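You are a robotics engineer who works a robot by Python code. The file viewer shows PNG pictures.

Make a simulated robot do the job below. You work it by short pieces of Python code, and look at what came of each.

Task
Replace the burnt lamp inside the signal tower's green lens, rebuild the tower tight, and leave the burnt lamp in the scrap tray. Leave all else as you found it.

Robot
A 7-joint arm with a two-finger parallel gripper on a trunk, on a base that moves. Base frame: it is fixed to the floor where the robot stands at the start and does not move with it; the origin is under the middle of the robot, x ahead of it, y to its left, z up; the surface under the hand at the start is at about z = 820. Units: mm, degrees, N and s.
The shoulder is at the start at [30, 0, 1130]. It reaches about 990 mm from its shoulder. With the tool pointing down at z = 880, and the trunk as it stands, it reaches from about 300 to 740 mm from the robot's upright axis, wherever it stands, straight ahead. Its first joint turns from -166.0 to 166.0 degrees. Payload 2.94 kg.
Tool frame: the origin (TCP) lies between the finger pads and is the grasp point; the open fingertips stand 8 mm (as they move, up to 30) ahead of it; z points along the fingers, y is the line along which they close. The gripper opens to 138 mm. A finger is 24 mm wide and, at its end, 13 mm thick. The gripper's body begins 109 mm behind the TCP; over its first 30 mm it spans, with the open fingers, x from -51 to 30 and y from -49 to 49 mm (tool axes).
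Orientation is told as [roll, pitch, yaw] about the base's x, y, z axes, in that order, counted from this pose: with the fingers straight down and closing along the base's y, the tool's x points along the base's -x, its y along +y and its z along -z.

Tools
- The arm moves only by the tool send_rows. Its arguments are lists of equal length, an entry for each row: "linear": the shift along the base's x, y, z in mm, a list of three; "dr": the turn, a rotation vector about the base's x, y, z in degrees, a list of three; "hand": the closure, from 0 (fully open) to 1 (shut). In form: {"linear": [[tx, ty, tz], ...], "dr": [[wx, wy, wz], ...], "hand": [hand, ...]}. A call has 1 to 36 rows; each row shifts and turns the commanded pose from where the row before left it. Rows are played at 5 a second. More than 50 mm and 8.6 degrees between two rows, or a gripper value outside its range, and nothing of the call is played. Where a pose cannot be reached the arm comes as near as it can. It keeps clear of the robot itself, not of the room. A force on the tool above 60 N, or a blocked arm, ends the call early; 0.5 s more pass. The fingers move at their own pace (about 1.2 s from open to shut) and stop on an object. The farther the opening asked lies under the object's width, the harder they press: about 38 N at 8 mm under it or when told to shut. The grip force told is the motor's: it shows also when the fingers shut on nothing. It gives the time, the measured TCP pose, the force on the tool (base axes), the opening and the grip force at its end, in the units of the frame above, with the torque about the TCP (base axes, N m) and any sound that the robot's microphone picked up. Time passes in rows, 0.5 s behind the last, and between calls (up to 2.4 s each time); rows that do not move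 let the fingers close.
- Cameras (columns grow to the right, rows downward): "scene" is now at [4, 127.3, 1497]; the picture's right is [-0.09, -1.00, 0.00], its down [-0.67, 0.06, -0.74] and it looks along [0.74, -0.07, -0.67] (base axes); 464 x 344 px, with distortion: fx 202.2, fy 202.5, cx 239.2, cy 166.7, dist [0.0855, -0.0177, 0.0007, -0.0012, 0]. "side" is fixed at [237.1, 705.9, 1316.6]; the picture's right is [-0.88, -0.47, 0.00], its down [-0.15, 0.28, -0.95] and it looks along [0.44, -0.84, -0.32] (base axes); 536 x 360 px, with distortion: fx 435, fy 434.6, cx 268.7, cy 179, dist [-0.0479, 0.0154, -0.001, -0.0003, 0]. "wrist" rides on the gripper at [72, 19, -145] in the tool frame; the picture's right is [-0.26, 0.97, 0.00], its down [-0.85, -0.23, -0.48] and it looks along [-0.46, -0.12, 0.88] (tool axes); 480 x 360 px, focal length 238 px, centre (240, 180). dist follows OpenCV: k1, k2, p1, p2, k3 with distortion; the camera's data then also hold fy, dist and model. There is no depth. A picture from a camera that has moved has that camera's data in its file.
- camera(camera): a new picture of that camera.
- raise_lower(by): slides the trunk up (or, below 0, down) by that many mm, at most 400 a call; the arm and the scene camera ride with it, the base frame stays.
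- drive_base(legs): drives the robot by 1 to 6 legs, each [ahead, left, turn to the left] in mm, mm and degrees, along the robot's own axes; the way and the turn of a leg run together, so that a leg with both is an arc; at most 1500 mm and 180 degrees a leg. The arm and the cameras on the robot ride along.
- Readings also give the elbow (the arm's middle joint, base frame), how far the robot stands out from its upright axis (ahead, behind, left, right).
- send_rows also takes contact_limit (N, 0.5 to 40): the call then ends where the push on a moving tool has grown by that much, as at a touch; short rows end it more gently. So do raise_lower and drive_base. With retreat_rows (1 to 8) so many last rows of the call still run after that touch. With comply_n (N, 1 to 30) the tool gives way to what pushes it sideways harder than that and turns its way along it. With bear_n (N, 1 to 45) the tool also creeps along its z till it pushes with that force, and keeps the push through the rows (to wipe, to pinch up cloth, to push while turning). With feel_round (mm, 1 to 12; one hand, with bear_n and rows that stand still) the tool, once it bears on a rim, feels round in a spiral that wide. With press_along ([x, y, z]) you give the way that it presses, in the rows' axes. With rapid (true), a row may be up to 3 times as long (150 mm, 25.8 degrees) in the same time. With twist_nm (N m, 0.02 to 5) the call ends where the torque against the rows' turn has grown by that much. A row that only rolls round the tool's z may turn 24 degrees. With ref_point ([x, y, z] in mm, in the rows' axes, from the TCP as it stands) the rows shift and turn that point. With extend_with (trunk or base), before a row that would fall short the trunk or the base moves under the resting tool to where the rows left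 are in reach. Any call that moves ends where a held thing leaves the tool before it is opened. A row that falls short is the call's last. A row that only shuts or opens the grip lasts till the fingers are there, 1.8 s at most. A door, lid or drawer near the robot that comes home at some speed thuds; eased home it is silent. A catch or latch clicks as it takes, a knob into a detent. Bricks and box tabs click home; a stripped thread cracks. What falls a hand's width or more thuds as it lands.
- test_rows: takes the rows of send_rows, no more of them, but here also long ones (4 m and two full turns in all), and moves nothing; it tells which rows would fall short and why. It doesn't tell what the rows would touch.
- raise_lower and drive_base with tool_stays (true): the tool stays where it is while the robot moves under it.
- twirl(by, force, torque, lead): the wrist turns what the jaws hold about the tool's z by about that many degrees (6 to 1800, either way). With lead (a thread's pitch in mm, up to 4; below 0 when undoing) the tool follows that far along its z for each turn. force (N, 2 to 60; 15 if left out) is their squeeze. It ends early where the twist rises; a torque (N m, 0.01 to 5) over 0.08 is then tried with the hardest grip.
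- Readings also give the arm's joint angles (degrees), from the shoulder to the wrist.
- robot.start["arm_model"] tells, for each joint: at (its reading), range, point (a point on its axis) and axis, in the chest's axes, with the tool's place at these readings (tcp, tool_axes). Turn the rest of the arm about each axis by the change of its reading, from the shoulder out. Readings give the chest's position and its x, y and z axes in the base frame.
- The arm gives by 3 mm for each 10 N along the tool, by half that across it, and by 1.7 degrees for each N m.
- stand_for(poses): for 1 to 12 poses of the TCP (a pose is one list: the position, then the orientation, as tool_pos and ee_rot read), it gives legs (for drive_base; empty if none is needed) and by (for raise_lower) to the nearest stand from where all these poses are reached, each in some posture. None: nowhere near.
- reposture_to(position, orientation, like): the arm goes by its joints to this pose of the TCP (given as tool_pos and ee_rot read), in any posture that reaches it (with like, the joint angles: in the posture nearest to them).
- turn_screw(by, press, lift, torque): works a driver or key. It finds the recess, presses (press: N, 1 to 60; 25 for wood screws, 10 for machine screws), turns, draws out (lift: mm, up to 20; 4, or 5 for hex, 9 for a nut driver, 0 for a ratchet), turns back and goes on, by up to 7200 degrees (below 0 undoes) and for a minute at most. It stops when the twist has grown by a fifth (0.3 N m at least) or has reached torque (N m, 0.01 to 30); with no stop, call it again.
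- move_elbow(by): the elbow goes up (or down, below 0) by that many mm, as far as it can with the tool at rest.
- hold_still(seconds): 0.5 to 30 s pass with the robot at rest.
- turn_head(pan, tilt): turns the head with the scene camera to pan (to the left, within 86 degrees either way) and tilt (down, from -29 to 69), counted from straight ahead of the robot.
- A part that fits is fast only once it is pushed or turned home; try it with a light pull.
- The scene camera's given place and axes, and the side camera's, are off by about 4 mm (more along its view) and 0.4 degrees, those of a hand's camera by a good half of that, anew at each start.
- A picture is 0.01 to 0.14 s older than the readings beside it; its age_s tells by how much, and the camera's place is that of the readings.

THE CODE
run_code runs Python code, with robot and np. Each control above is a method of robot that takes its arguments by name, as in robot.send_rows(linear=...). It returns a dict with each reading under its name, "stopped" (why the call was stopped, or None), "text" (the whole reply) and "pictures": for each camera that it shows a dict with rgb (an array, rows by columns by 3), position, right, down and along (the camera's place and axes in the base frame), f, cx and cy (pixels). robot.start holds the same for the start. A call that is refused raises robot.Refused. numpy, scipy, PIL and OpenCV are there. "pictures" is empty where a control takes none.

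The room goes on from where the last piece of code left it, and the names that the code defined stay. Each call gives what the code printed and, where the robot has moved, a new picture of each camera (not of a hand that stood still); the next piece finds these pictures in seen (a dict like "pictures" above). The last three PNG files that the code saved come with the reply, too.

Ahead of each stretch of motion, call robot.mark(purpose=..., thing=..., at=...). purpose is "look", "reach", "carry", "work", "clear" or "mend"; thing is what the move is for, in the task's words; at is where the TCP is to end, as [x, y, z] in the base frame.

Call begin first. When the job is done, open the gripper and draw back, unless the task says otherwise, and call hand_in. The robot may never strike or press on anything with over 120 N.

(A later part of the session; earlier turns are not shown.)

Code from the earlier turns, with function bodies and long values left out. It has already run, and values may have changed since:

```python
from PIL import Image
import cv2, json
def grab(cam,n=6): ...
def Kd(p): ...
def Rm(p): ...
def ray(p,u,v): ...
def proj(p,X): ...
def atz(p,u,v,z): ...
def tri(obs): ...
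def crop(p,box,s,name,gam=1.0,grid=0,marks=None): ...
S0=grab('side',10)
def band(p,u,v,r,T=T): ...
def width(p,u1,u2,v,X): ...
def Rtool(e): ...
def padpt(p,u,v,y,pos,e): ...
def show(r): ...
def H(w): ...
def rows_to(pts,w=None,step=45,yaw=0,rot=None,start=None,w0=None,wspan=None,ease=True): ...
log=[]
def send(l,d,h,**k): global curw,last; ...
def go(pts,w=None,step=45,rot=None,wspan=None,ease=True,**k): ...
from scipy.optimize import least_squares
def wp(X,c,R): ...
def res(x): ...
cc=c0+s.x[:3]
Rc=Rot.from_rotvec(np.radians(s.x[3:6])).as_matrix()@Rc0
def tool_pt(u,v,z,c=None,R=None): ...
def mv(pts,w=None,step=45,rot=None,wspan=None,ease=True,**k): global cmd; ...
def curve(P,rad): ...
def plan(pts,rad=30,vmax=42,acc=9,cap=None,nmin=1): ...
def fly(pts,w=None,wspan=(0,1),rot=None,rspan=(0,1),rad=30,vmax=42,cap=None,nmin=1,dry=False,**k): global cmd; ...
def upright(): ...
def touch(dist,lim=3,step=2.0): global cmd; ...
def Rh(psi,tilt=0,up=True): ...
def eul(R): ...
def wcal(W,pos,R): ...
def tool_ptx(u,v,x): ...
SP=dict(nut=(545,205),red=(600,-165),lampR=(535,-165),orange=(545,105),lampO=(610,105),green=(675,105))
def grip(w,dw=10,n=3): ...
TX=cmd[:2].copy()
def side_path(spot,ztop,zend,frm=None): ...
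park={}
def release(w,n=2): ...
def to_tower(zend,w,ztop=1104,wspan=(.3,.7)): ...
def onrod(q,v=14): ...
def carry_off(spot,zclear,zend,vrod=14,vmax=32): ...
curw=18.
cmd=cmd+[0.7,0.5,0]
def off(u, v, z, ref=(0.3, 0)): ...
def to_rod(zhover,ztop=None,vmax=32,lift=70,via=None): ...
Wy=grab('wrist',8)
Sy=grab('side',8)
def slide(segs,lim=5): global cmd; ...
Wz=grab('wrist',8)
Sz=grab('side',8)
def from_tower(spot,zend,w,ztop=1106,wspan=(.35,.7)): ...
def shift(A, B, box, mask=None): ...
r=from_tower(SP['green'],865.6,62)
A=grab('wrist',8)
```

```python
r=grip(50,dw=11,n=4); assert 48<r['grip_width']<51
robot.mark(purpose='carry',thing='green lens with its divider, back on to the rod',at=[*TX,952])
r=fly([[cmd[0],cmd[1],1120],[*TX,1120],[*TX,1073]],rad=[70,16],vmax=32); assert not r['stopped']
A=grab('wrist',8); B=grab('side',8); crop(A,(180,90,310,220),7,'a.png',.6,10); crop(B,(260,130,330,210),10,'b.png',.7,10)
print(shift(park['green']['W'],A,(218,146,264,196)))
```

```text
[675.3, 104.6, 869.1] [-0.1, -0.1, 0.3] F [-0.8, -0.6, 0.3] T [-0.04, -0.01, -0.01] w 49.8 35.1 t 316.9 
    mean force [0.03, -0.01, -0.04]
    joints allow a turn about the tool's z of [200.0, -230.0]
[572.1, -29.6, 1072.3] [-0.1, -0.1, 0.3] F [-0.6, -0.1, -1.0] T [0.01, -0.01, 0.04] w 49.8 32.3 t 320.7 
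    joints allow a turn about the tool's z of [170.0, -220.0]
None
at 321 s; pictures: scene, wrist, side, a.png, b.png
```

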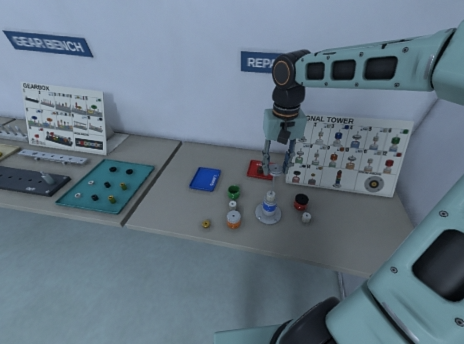

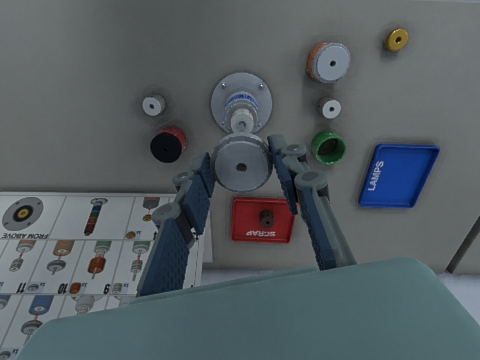

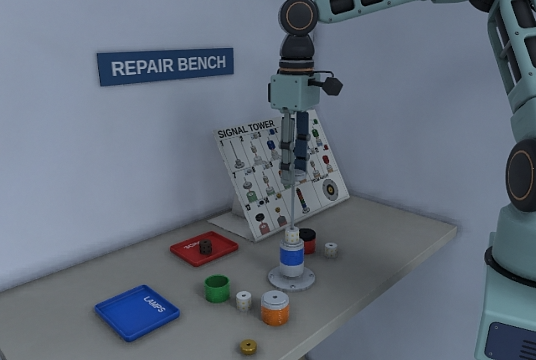

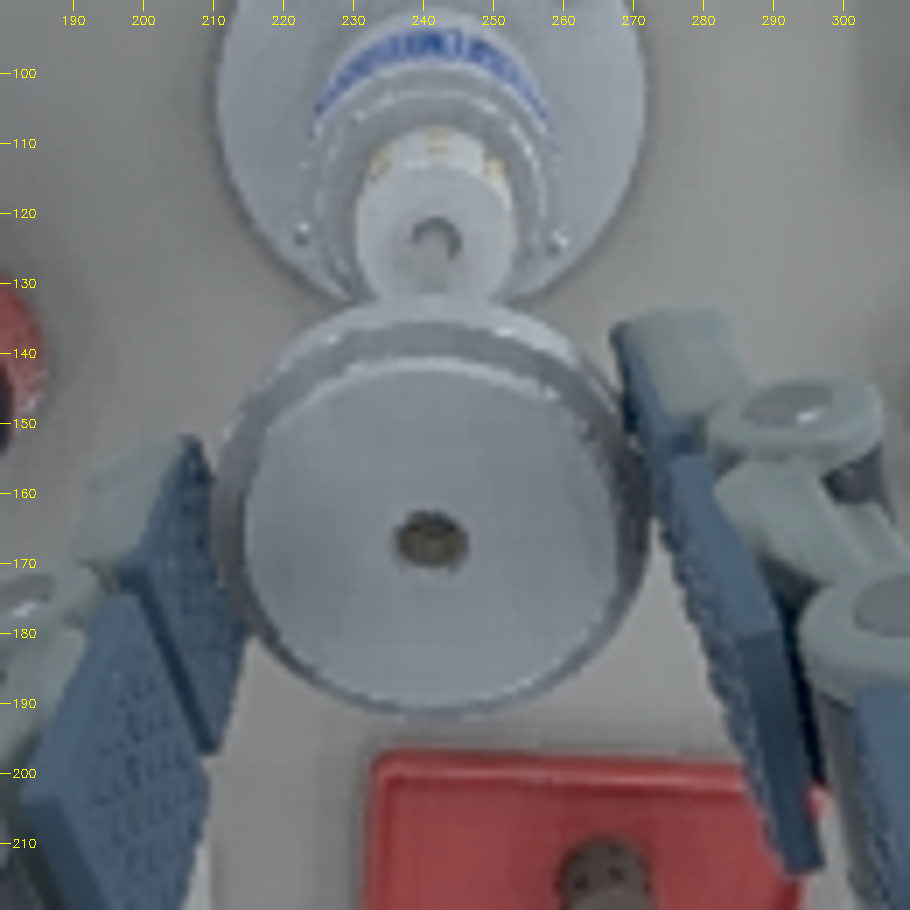

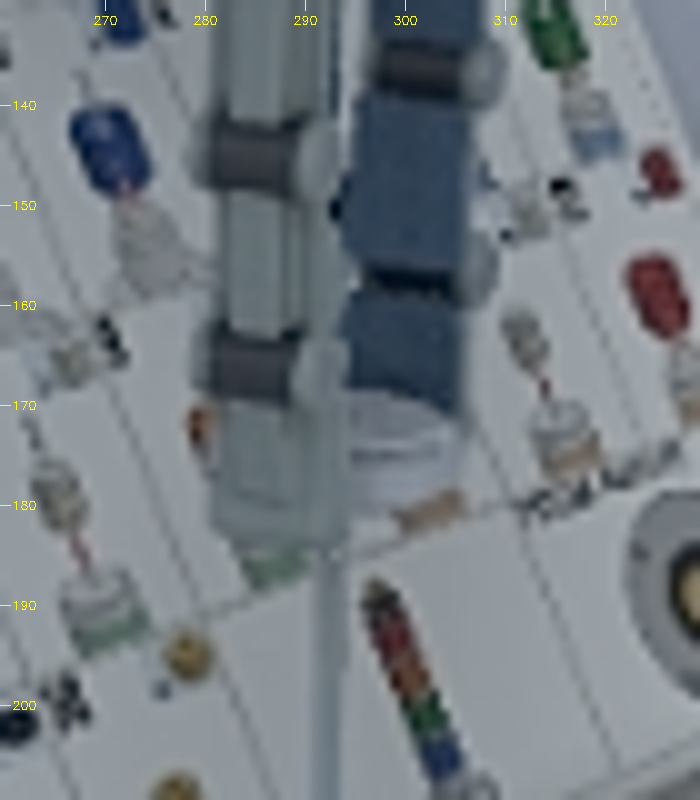

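```python
Wd2=A
crop(A,(300,85,360,175),11,'a.png',.6,10)
im1=Image.fromarray(Sz['rgb']).crop((190,262,260,315)).resize((700,530),Image.BICUBIC); im2=Image.fromarray(B['rgb']).crop((190,262,260,315)).resize((700,530),Image.BICUBIC)
im=Image.new('RGB',(700,1060)); im.paste(im1,(0,0)); im.paste(im2,(0,530)); im.save('b.png')
print(shift(Sz,B,(198,292,232,308)))
print(log[-2]);print(log[-1])
```

```text
[ 1.39 -2.34  0.93]
time_s: 316.9
tool_pos: [675.3, 104.6, 869.1]
ee_rot: [-0.1, -0.1, 0.3]
ft_force: [-0.8, -0.6, 0.3]
mean force: [0.03, -0.01, -0.04]
torque: [-0.04, -0.01, -0.01]
grip_width: 49.8
finger_force: 35.1
joint angles: [26.3, 59.9, 58.4, 92.8, -57.2, 61.5, 49.1]
elbow: [442.9, -115.5, 1288.2]
joints allow a turn about the tool's z of: [200.0, -230.0]
trunk travel left (down, up): [-345.0, 108.0]
robot x, y, heading: [113.7, 2.6, -0.2]
stands out: [610.0, 283.0, 283.0, 283.0]
chest position: [115.6, 1.0, 1126.2]
chest axes: [[1.0, 0.0, 0.0], [0.0, 1.0, 0.0], [0.0, 0.0, 1.0]]
head pan, tilt: [-5.2, 42.2]
time_s: 320.7
tool_pos: [572.1, -29.6, 1072.3]
ee_rot: [-0.1, -0.1, 0.3]
ft_force: [-0.6, -0.1, -1.0]
torque: [0.01, -0.01, 0.04]
grip_width: 49.8
finger_force: 32.3
joint angles: [66.4, 36.9, 86.1, 106.2, -38.5, 74.7, 30.2]
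elbow: [260.8, -185.5, 1412.5]
joints allow a turn about the tool's z of: [170.0, -220.0]
trunk travel left (down, up): [-345.0, 108.0]
robot x, y, heading: [113.7, 2.6, -0.2]
stands out: [508.0, 283.0, 283.0, 283.0]
chest position: [115.6, 1.0, 1125.9]
chest axes: [[1.0, 0.0, -0.0001], [0.0, 1.0, 0.0], [0.0001, 0.0, 1.0]]
head pan, tilt: [-5.2, 42.2]
at 321 s; pictures: a.png, b.png
```

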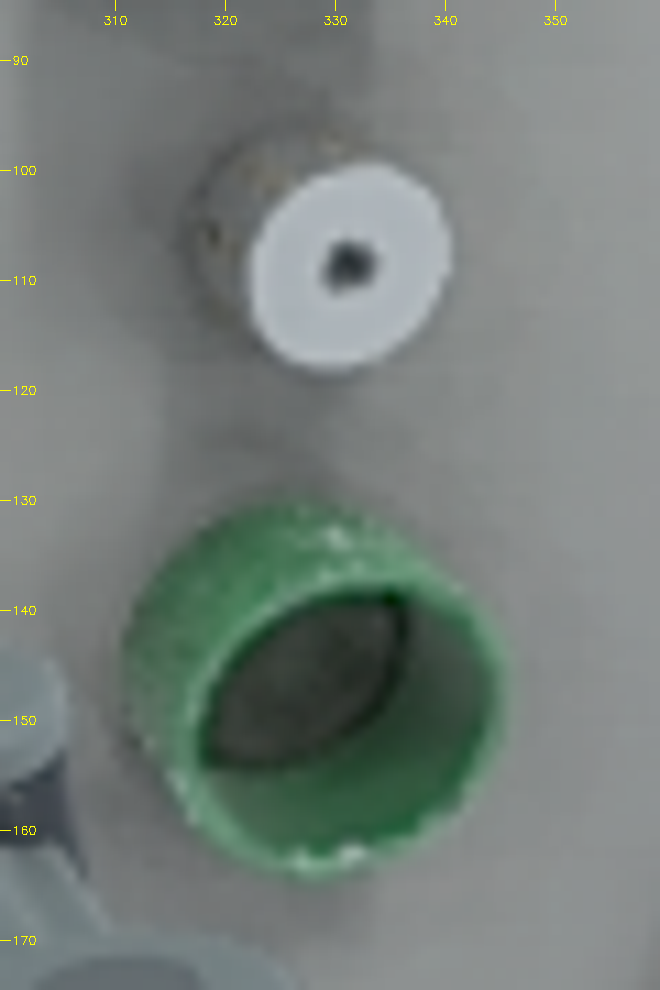

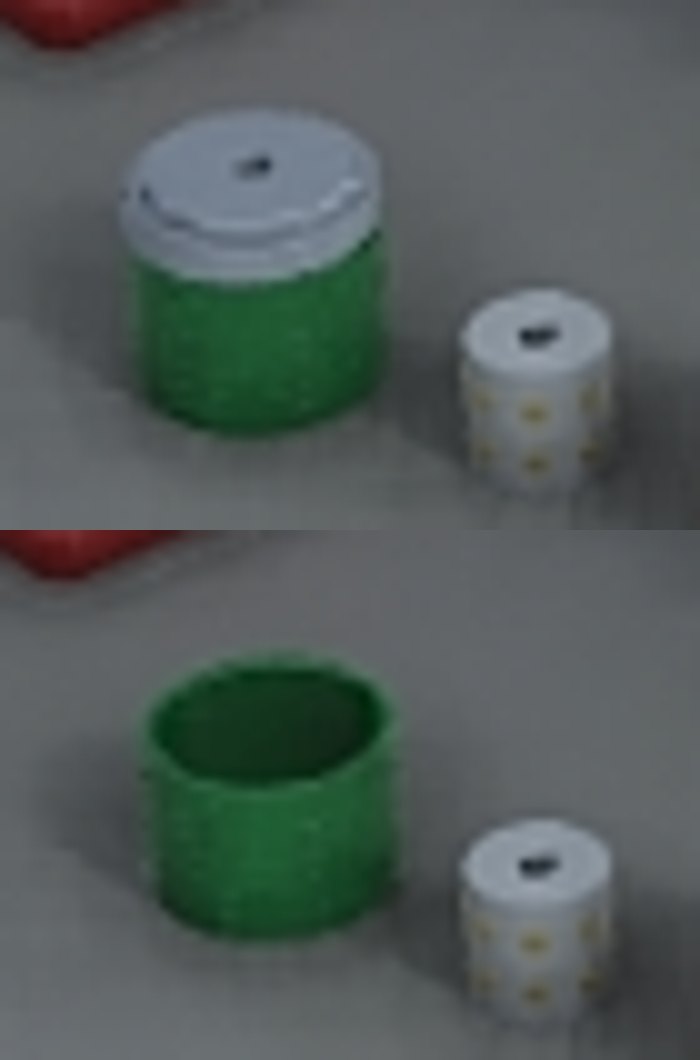

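```python
def circ(c,z,r,n=72):
    a=np.linspace(0,2*np.pi,n,endpoint=False); return np.c_[c[0]+r*np.cos(a),c[1]+r*np.sin(a),np.full(n,z)]
Ac=wcal(A,[572.8,-30,1072.6],Rtool([-.1,-.1,.3]))
zt=820.5+33.3-3.5+0   # cc frame puts things 3.5 mm lower
print('lampO seen at',atz(Ac,331.3,108.7,846-3.5),'parked at',SP['lampO'])
pts_=[(345.8,148),(333,136.6),(316.3,153),(328,164.5),(321,141.5),(341.5,158.3),(341.3,139.2),(319,161)]
P=np.array([atz(Ac,u,v,zt)[:2] for u,v in pts_])
s=least_squares(lambda x:np.linalg.norm(P-x[:2],axis=1)-x[2],[675,100,25]); print(s.x,s.fun.round(1))
print('side',atz(B,216.8,281.2,854),'old',atz(Sz,215.3,278.2,866))
```

```text
lampO seen at [609.45228287 105.14397388 842.5       ] parked at (610, 105)
[675.4922016   96.48067046  24.15567086] [-0.   0.1 -0.7  0.2  0.4 -0.1 -0.2  0.2]
side [672.52336606  98.1830713  854.        ] old [669.85469259 106.382536   866.        ]
at 321 s; pictures: none, as the robot has not moved
```

```python
GL=np.array([676,96.4])
robot.mark(purpose='mend',thing='divider: put it back on the green lens',at=[*GL,885])
r=fly([[*TX,1108],[*GL,1108],[*GL,915]],rad=[16,75],vmax=30,cap=lambda q:onrod(q,12)); assert not r['stopped']
A=grab('wrist',10); crop(A,(190,95,300,205),9,'a.png',.6,10)
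```

```text
[673.7, 95.3, 917.6] [-0.1, -0.1, 0.3] F [0.4, -0.1, -0.7] T [0.03, -0.05, 0.03] w 49.8 31.9 t 324.4 
    joints allow a turn about the tool's z of [200.0, -220.0]
at 324 s; pictures: scene, wrist, side, a.png
```

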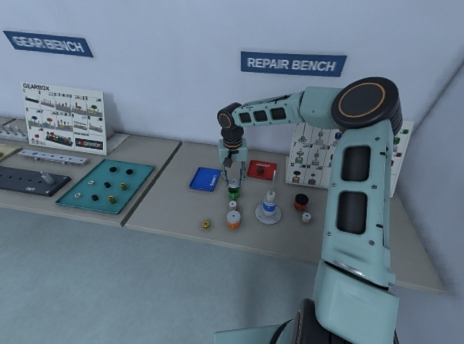

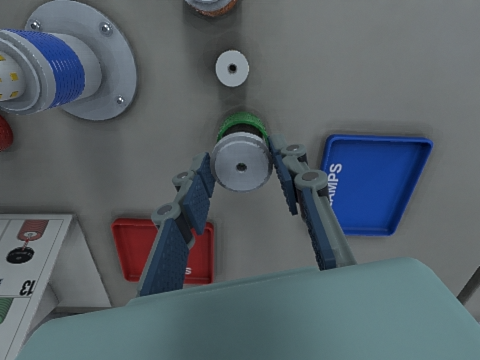

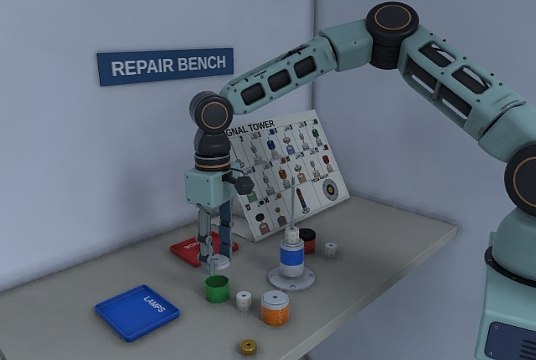

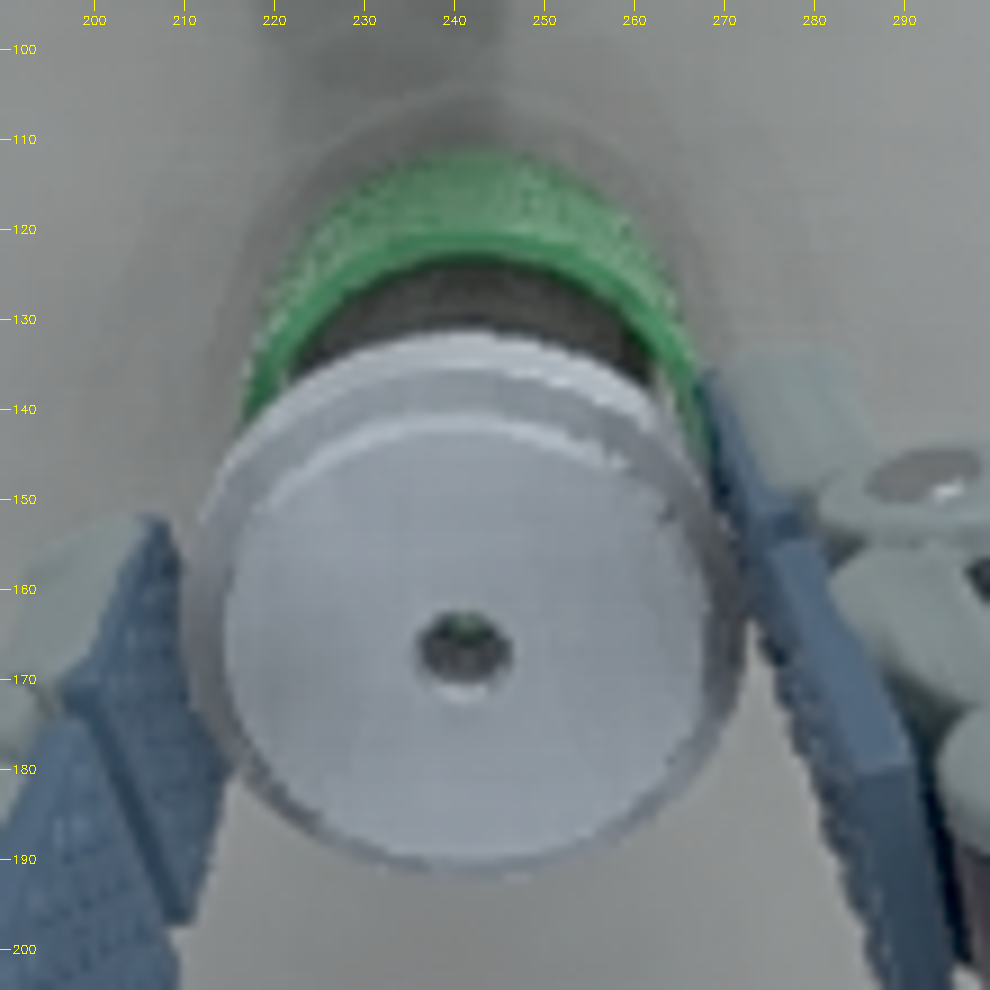

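```python
def near_edge(z,r=25,c=(0,0)):
    p=wp(circ(c,z,r,360),cc,Rc); return p[p[:,1].argmin()].round(1),p[:,0].min().round(1),p[:,0].max().round(1)
for z in (14.5,48.5,26.5,64.5,98.5): print(z,near_edge(z))
def fitc(pts,z,r=None):
    P=np.array([tool_pt(u,v,z)[:2] for u,v in pts])
    s=least_squares(lambda x:np.linalg.norm(P-x[:2],axis=1)-(x[2] if r is None else r),[0,0,25]); return s.x.round(2),s.fun.round(1)
print('lens inner',fitc([(242,122.7),(230,126.3),(222.5,134),(254,126),(261.5,133)],64.8))
print('lens outer',fitc([(242,119.8),(216.5,139.5),(268.7,141),(220,131),(264.5,131)],64.8))
print('divider',fitc([(209.7,162),(272.4,162),(241,192),(241,135.3)],18.3))
crop(A,(190,95,300,205),9,'a.png',.6,10,marks=np.r_[wp(circ((0,1.3),64.8,24.8),cc,Rc),wp(circ((0,1.3),98.5,24.8),cc,Rc)])
```

```text
14.5 (array([240.6, 134. ]), np.float64(206.6), np.float64(274.6))
48.5 (array([240.5, 121.6]), np.float64(211.4), np.float64(269.5))
26.5 (array([240.6, 129.1]), np.float64(208.5), np.float64(272.6))
64.5 (array([240.4, 117. ]), np.float64(213.2), np.float64(267.5))
98.5 (array([240.3, 109.1]), np.float64(216.4), np.float64(264.2))
lens inner (array([-1.33,  1.4 , 20.8 ]), array([ 0.1, -0. , -0. , -0.1,  0. ]))
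lens outer (array([-2.52,  1.17, 24.69]), array([-0.1, -0.1,  0. ,  0.2, -0. ]))
divider (array([-0.41,  0.26, 23.4 ]), array([ 0.1,  0.1, -0.1, -0.2]))
at 324 s; pictures: a.png
```

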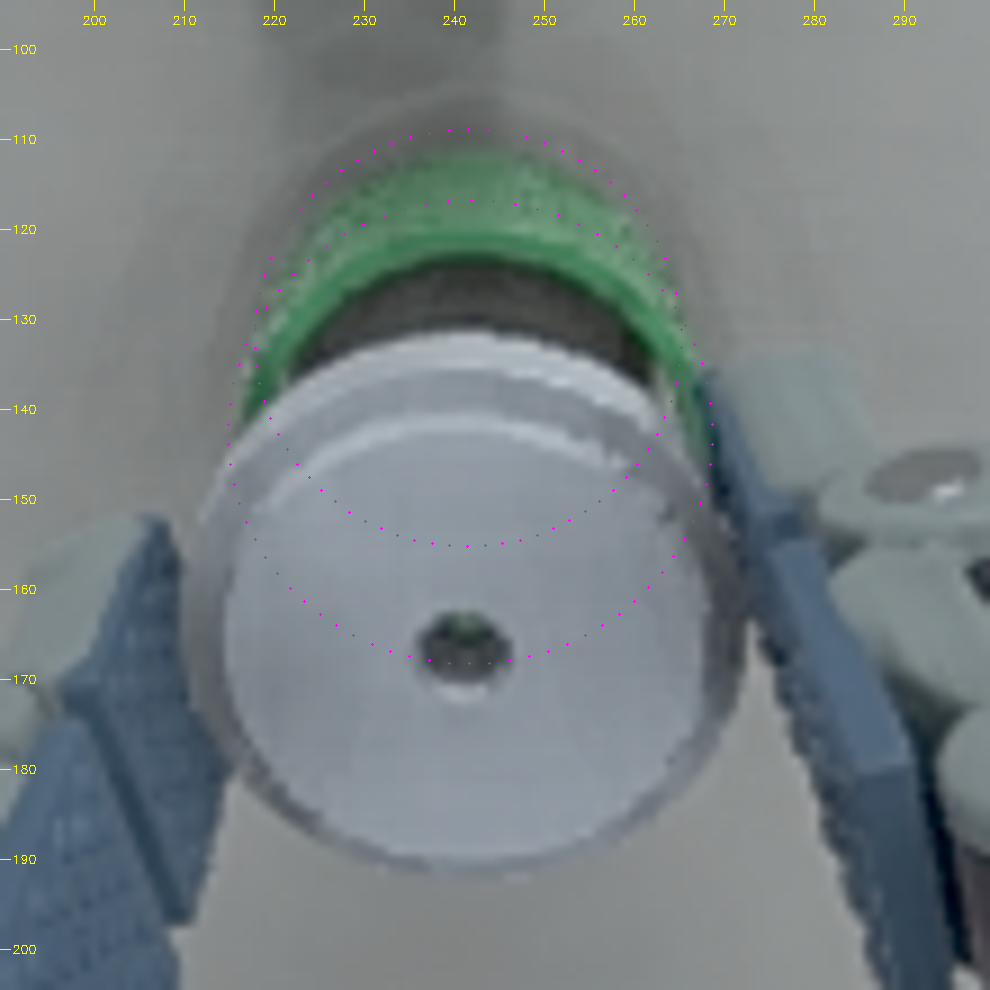

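```python
GL=cmd[:2]+[1.0,1.0]
r=fly([[*GL,903],[*GL,890]],rad=5,vmax=10); assert not r['stopped']
r=slide([(876,1.0)],lim=2.5)
A=grab('wrist',10); B=grab('side',8); crop(A,(190,95,300,205),8,'a.png',.6,10); crop(B,(185,250,255,315),12,'b.png',.6,10)
```

```text
[676.6, 98.5, 891.5] [-0.1, -0.1, 0.3] F [-0.3, -0.4, 0.0] T [-0.05, 0.0, -0.01] w 49.8 32.8 t 325.4 
    joints allow a turn about the tool's z of [200.0, -220.0]
[676.3, 97.8, 882.6] [-0.1, -0.1, 0.3] F [-0.7, 0.5, -0.6] T [-0.01, 0.03, -0.04] w 49.8 32.8 t 328.1 stopped in row 11: the force on the tool changed by as much as was asked; the commanded pose now lies on the row's line, as far along as the tool got
    joints allow a turn about the tool's z of [200.0, -220.0]
    stopped in row 11 the force on the tool changed by as much as was asked; the commanded pose now lies on the row's line, as far along as the tool got
row 11 ends at z 879.0
at 328 s; pictures: scene, wrist, side, a.png, b.png
```

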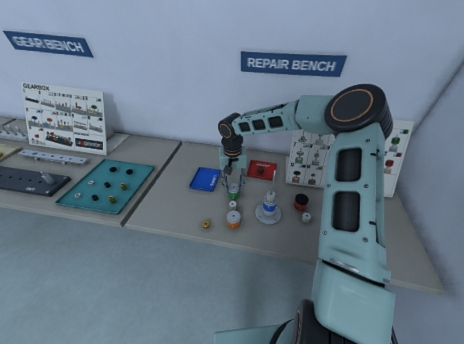

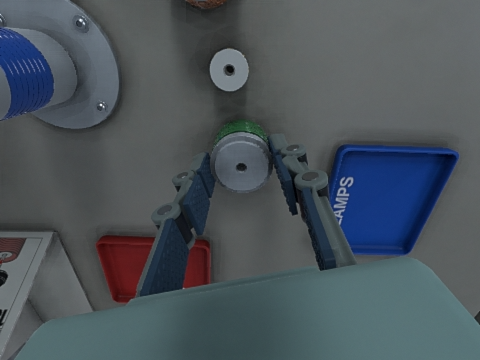

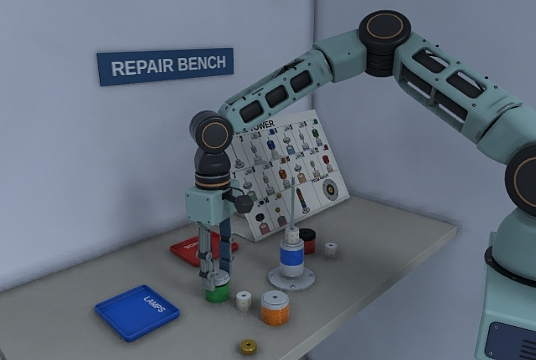

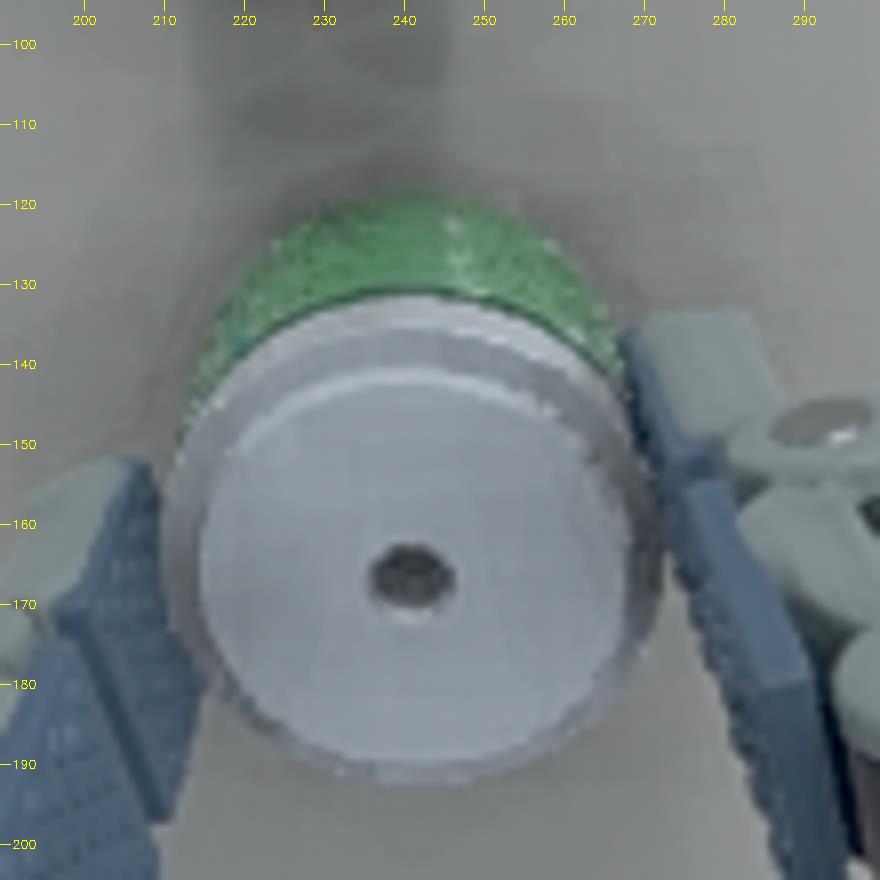

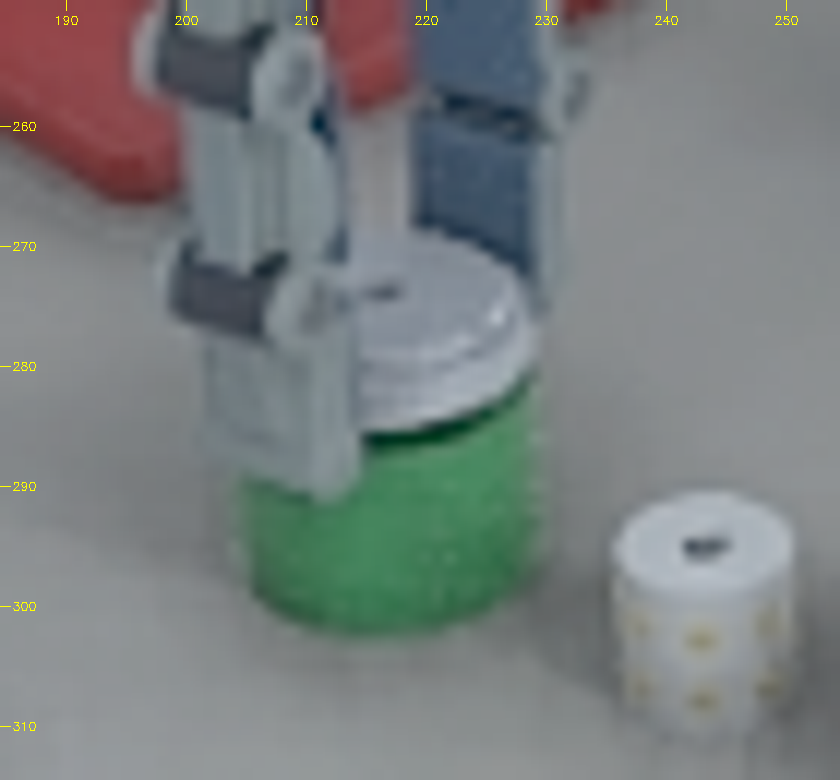

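```python
cmd[2]=881.8
r=send([[0,0,0],[0,0,0],[0,0,0],[0,0,-4],[0,0,-7],[0,0,-5.6]],[[0,0,0]]*6,[H(54),H(60),H(60),H(60),H(60),H(60)]); cmd[2]-=16.6
A=grab('wrist',10); B=grab('side',8); crop(A,(180,110,310,240),6,'a.png',.6,10); crop(B,(185,250,255,315),12,'b.png',.6,10)
print(shift(park['green']['W'],A,(214,120,268,202)),shift(park['green']['W'],A,(218,118,264,135)),shift(park['green']['W'],A,(230,165,252,185)))
```

```text
[677.6, 96.4, 865.1] [-0.1, -0.1, 0.3] F [-0.7, -0.3, -0.4] T [0.03, 0.01, -0.06] w 60.0 0.1 t 330.1 
    joints allow a turn about the tool's z of [200.0, -220.0]
[ 0.39 -0.2   0.96] [0.3  0.33 0.84] [ 0.55 -0.24  0.98]
at 330 s; pictures: scene, wrist, side, a.png, b.png
```

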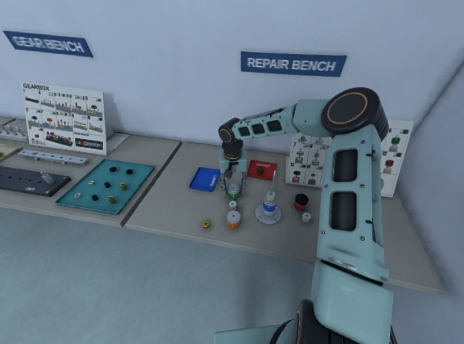

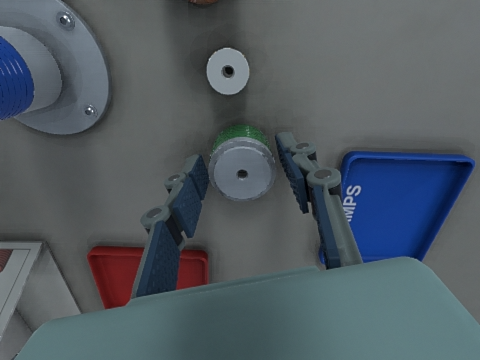

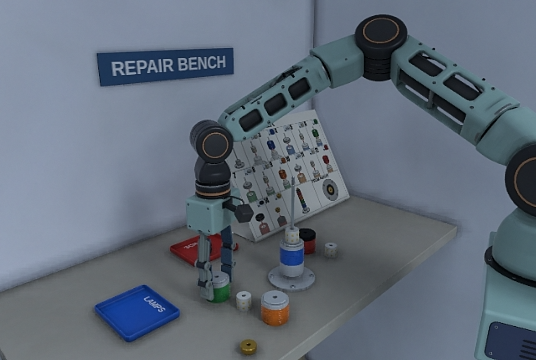

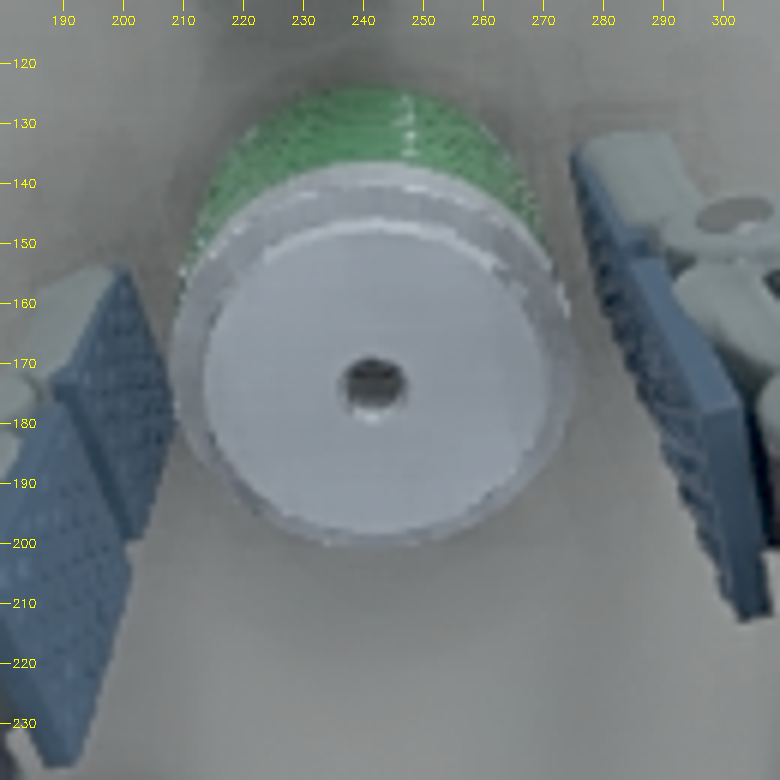

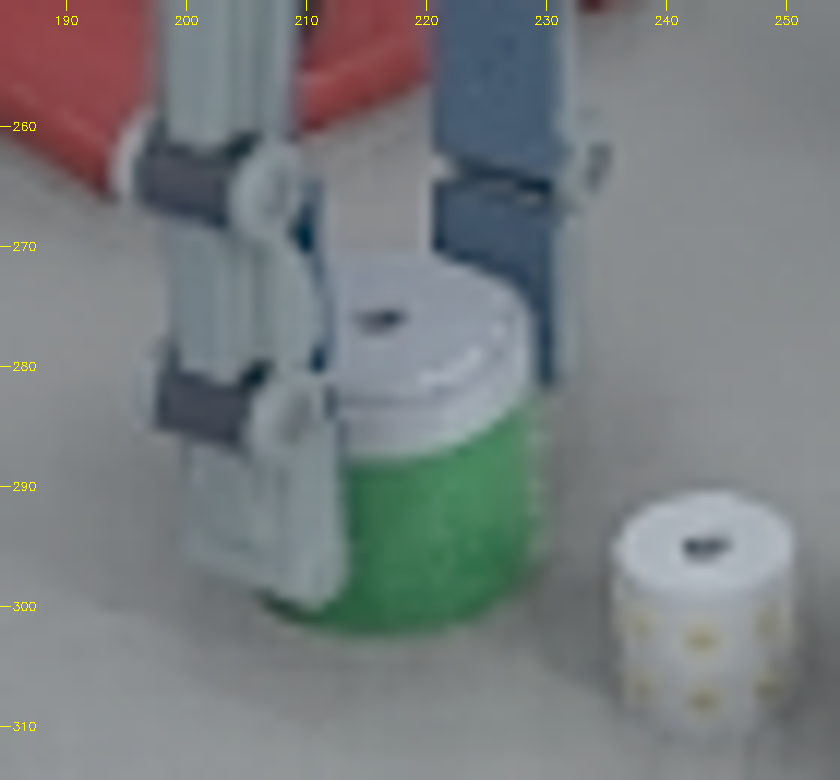

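```python
r=send([[0,0,-2],[0,0,-1],[0,0,0],[0,0,0],[0,0,0]],[[0,0,0]]*5,[H(56),H(54),H(39),H(39),H(39)]); cmd[2]-=3
assert 48<r['grip_width']<51
G0=grab('wrist',8)
robot.mark(purpose='carry',thing='green lens with its divider, back on to the rod',at=[*TX,950])
r=fly([[cmd[0],cmd[1],1116],[*TX,1116],[*TX,1070]],rad=[65,16],vmax=22); assert not r['stopped']
A=grab('wrist',8); B=grab('side',8); crop(A,(180,90,310,220),7,'a.png',.6,10); crop(B,(260,130,330,210),10,'b.png',.7,10)
print(shift(G0,A,(218,146,264,196)))
```

```text
[676.8, 95.9, 863.8] [-0.1, -0.1, 0.3] F [0.9, -0.3, 0.9] T [-0.02, 0.02, 0.01] w 49.6 36.1 t 331.6 
    mean force [0.13, -0.11, 0.21]
    joints allow a turn about the tool's z of [200.0, -220.0]
[572.9, -29.7, 1071.5] [0.0, -0.1, 0.3] F [-0.1, 0.3, 0.1] T [0.01, 0.0, 0.03] w 49.6 36.4 t 336.5 
    joints allow a turn about the tool's z of [170.0, -220.0]
[0.1  0.2  0.95]
at 336 s; pictures: scene, wrist, side, a.png, b.png
```

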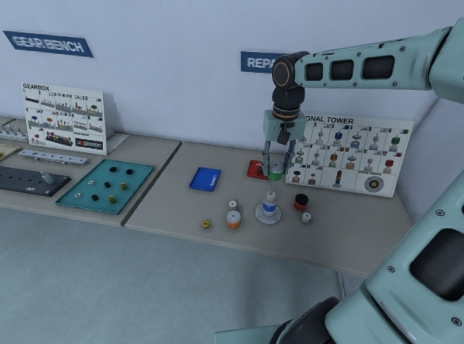

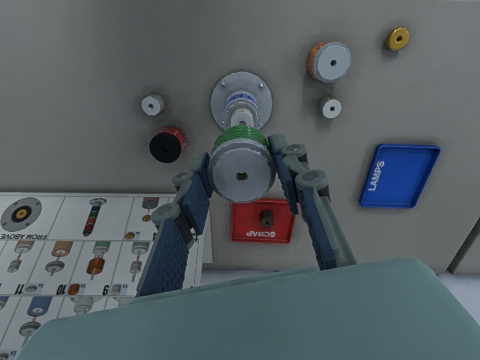

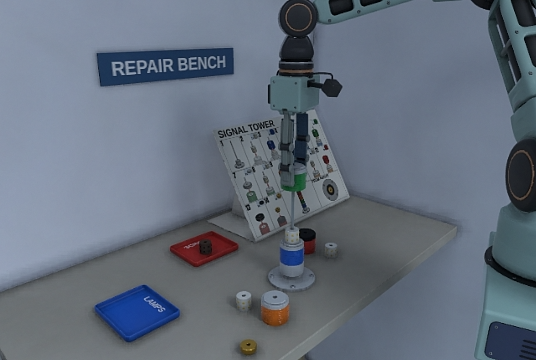

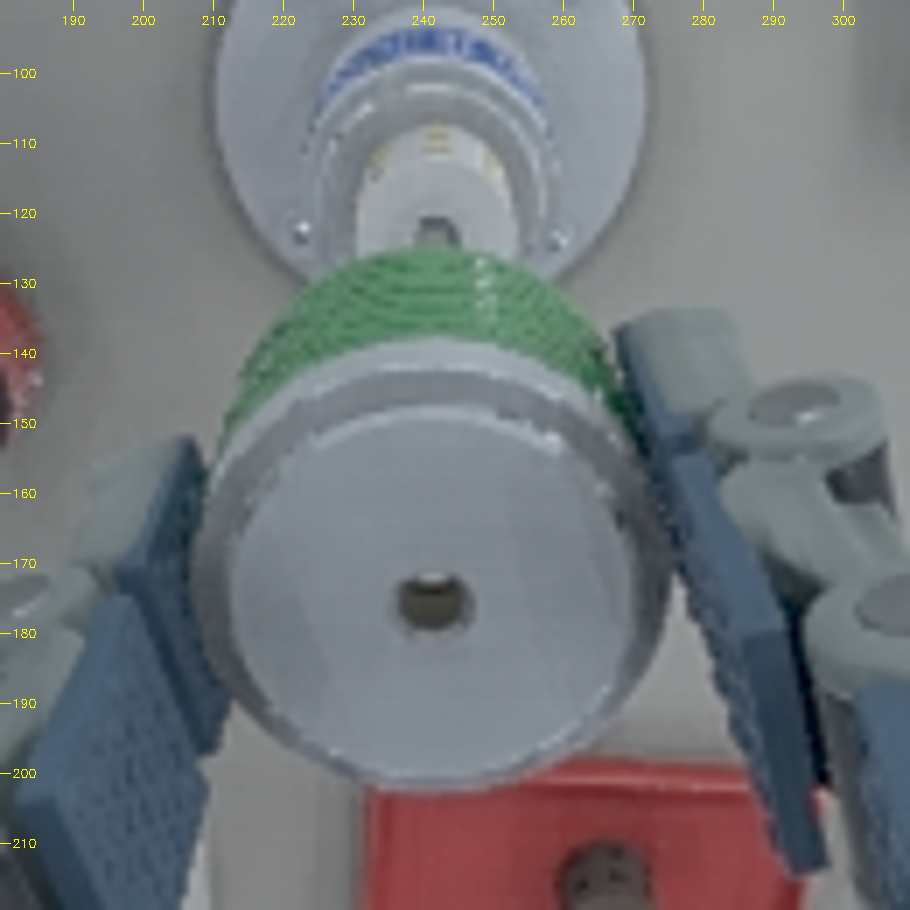

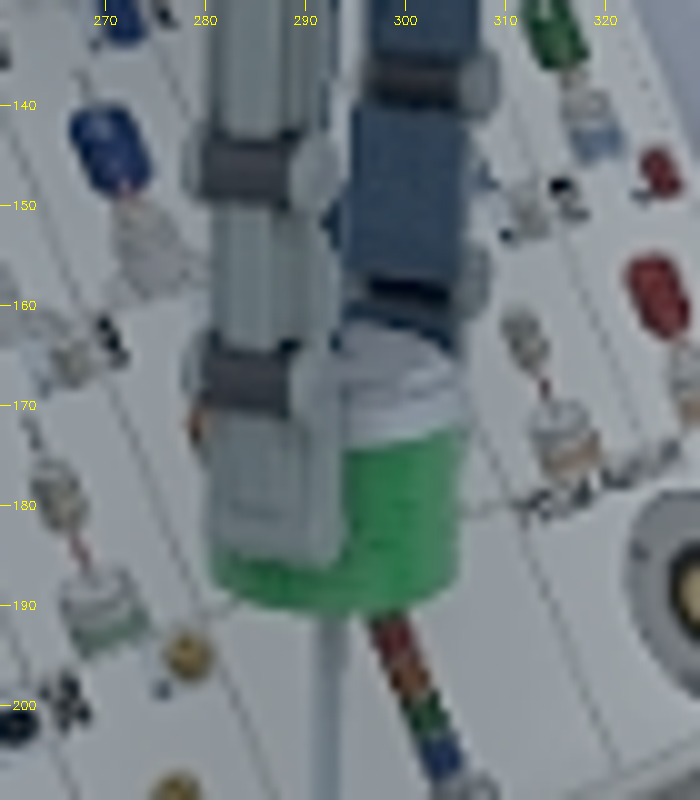

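```python
cmd=cmd-[0.7,0.5,0]
L=[[0.7,0.5,-3]]+[[0,0,-2.5]]*6+[[0,0,-5]]*4
r=send(L,[[0,0,0]]*len(L),[H(curw)]*len(L),contact_limit=4); assert not r['stopped']
cmd=cmd+np.sum(L,0)
A=grab('wrist',8); crop(A,(200,130,285,215),10,'a.png',.6,10); print(cmd)
```

```text
[573.1, -29.0, 1032.7] [-0.1, -0.1, 0.3] F [0.0, -0.2, -0.3] T [0.03, -0.01, 0.01] w 49.6 36.5 t 339.2 
    joints allow a turn about the tool's z of [170.0, -230.0]
[ 573.2  -30.1 1032. ]
at 339 s; pictures: scene, wrist, side, a.png
```

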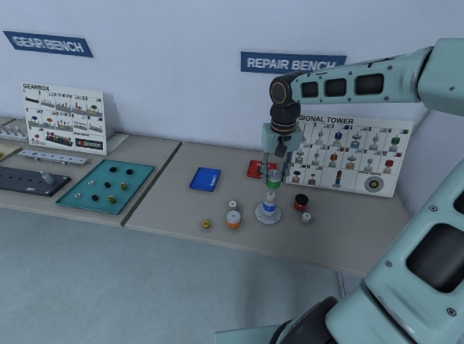

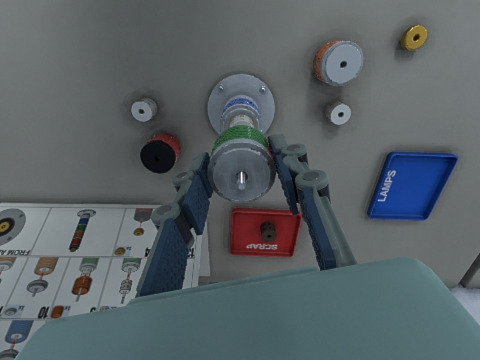

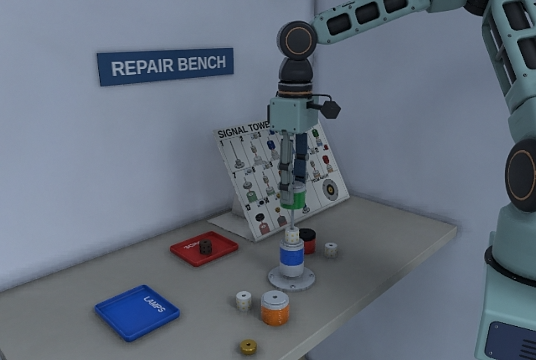

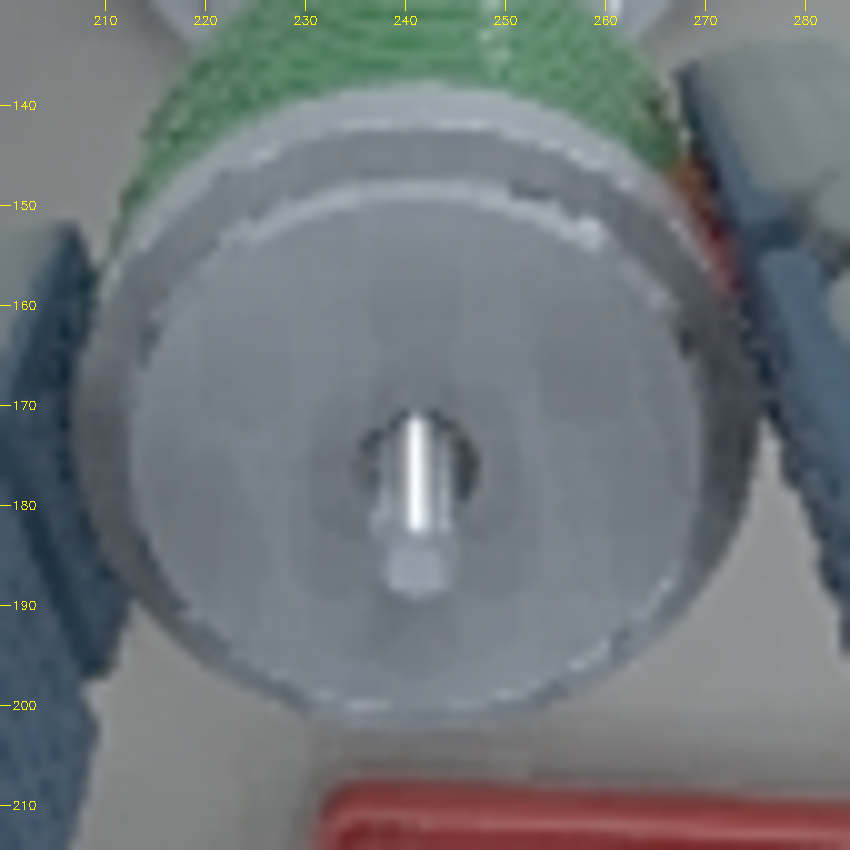

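```python
r=slide([(960,8),(945,1.25)],lim=5)
A=grab('wrist',8); B=grab('side',10); crop(A,(180,100,310,230),6,'a.png',.6,10); crop(B,(265,205,320,270),13,'b.png',.7,10)
```

```text
[573.8, -29.3, 950.3] [-0.1, -0.1, 0.3] F [-0.6, 1.3, 0.2] T [-0.01, -0.02, 0.03] w 49.6 37.0 t 345.0 stopped in row 21: the force on the tool changed by as much as was asked; the commanded pose now lies on the row's line, as far along as the tool got
    joints allow a turn about the tool's z of [230.0, -220.0]
    stopped in row 21 the force on the tool changed by as much as was asked; the commanded pose now lies on the row's line, as far along as the tool got
row 21 ends at z 945.0
at 345 s; pictures: scene, wrist, side, a.png, b.png
```

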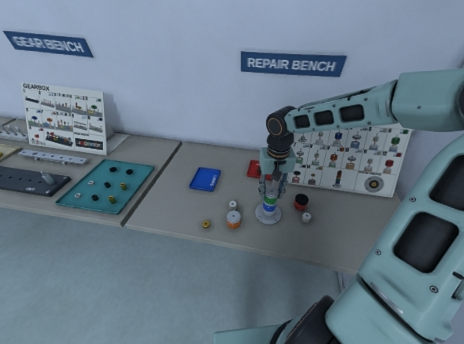

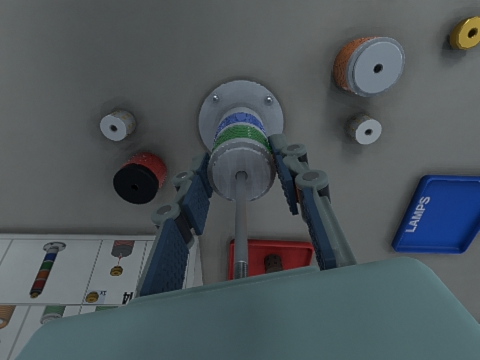

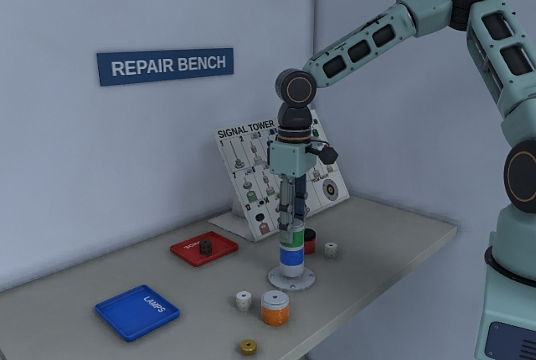

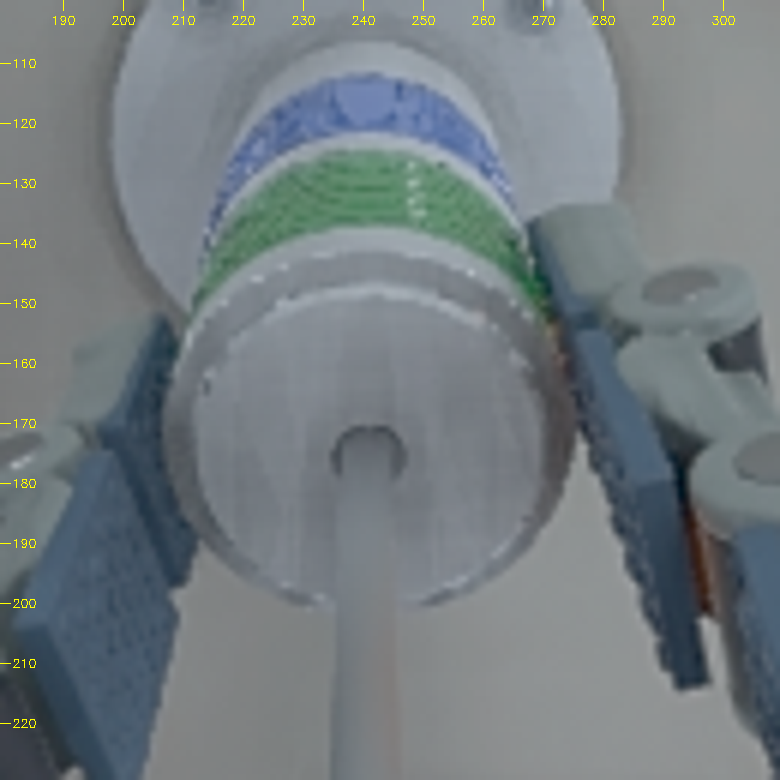

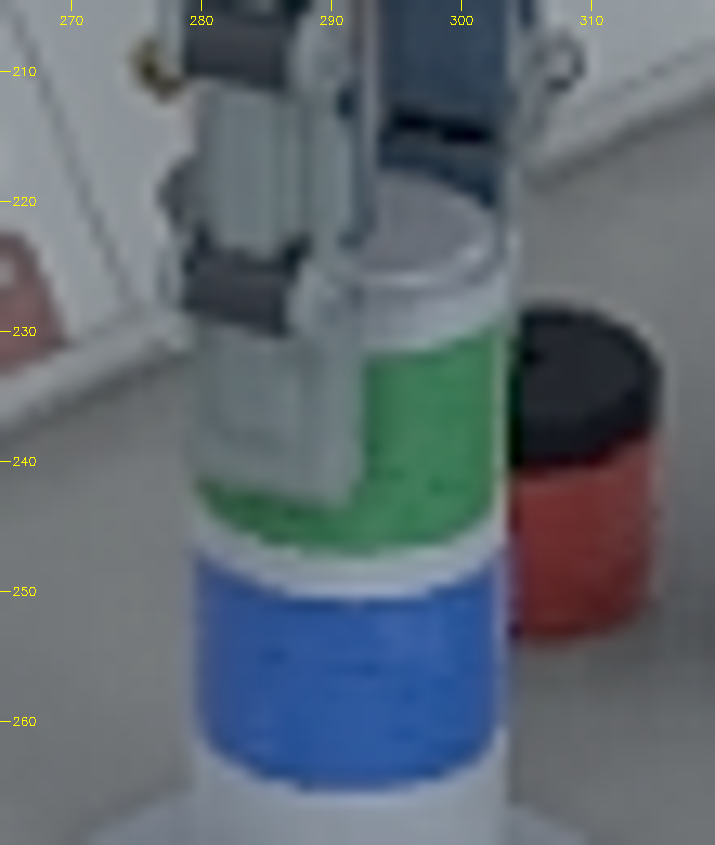

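```python
cmd[2]=949.8; cmd[:2]+=[0.3,0.3]
robot.mark(purpose='clear',thing='green lens with its divider',at=[*TX,1090])
release(62)
robot.mark(purpose='reach',thing='lamp of the orange tier',at=[*SP['lampO'],855])
r=from_tower(SP['lampO'],855.3,42); assert not r['stopped']
A=grab('wrist',8); B=grab('side',8); crop(A,(195,115,290,205),8,'a.png',.6,10); crop(B,(265,205,320,270),11,'b.png',.7,10)
print(shift(park['lampO']['W'],A,(226,137,256,186)), shift(S0,B,(280,229,303,268)))
```

```text
[573.8, -29.3, 950.3] [-0.1, -0.1, 0.3] F [-0.2, -0.8, -0.8] T [0.01, -0.01, 0.02] w 61.5 0.1 t 345.7 
    mean force [-0.17, -0.05, 0.03]
    joints allow a turn about the tool's z of [230.0, -220.0]
[611.5, 104.8, 855.1] [0.0, -0.1, 0.3] F [-0.2, -0.3, 0.3] T [0.04, 0.01, 0.02] w 42.3 0.1 t 350.0 
    joints allow a turn about the tool's z of [210.0, -230.0]
[-1.08  0.52  0.94] [ 0.1  -0.09  0.96]
at 350 s; pictures: scene, wrist, side, a.png, b.png
```

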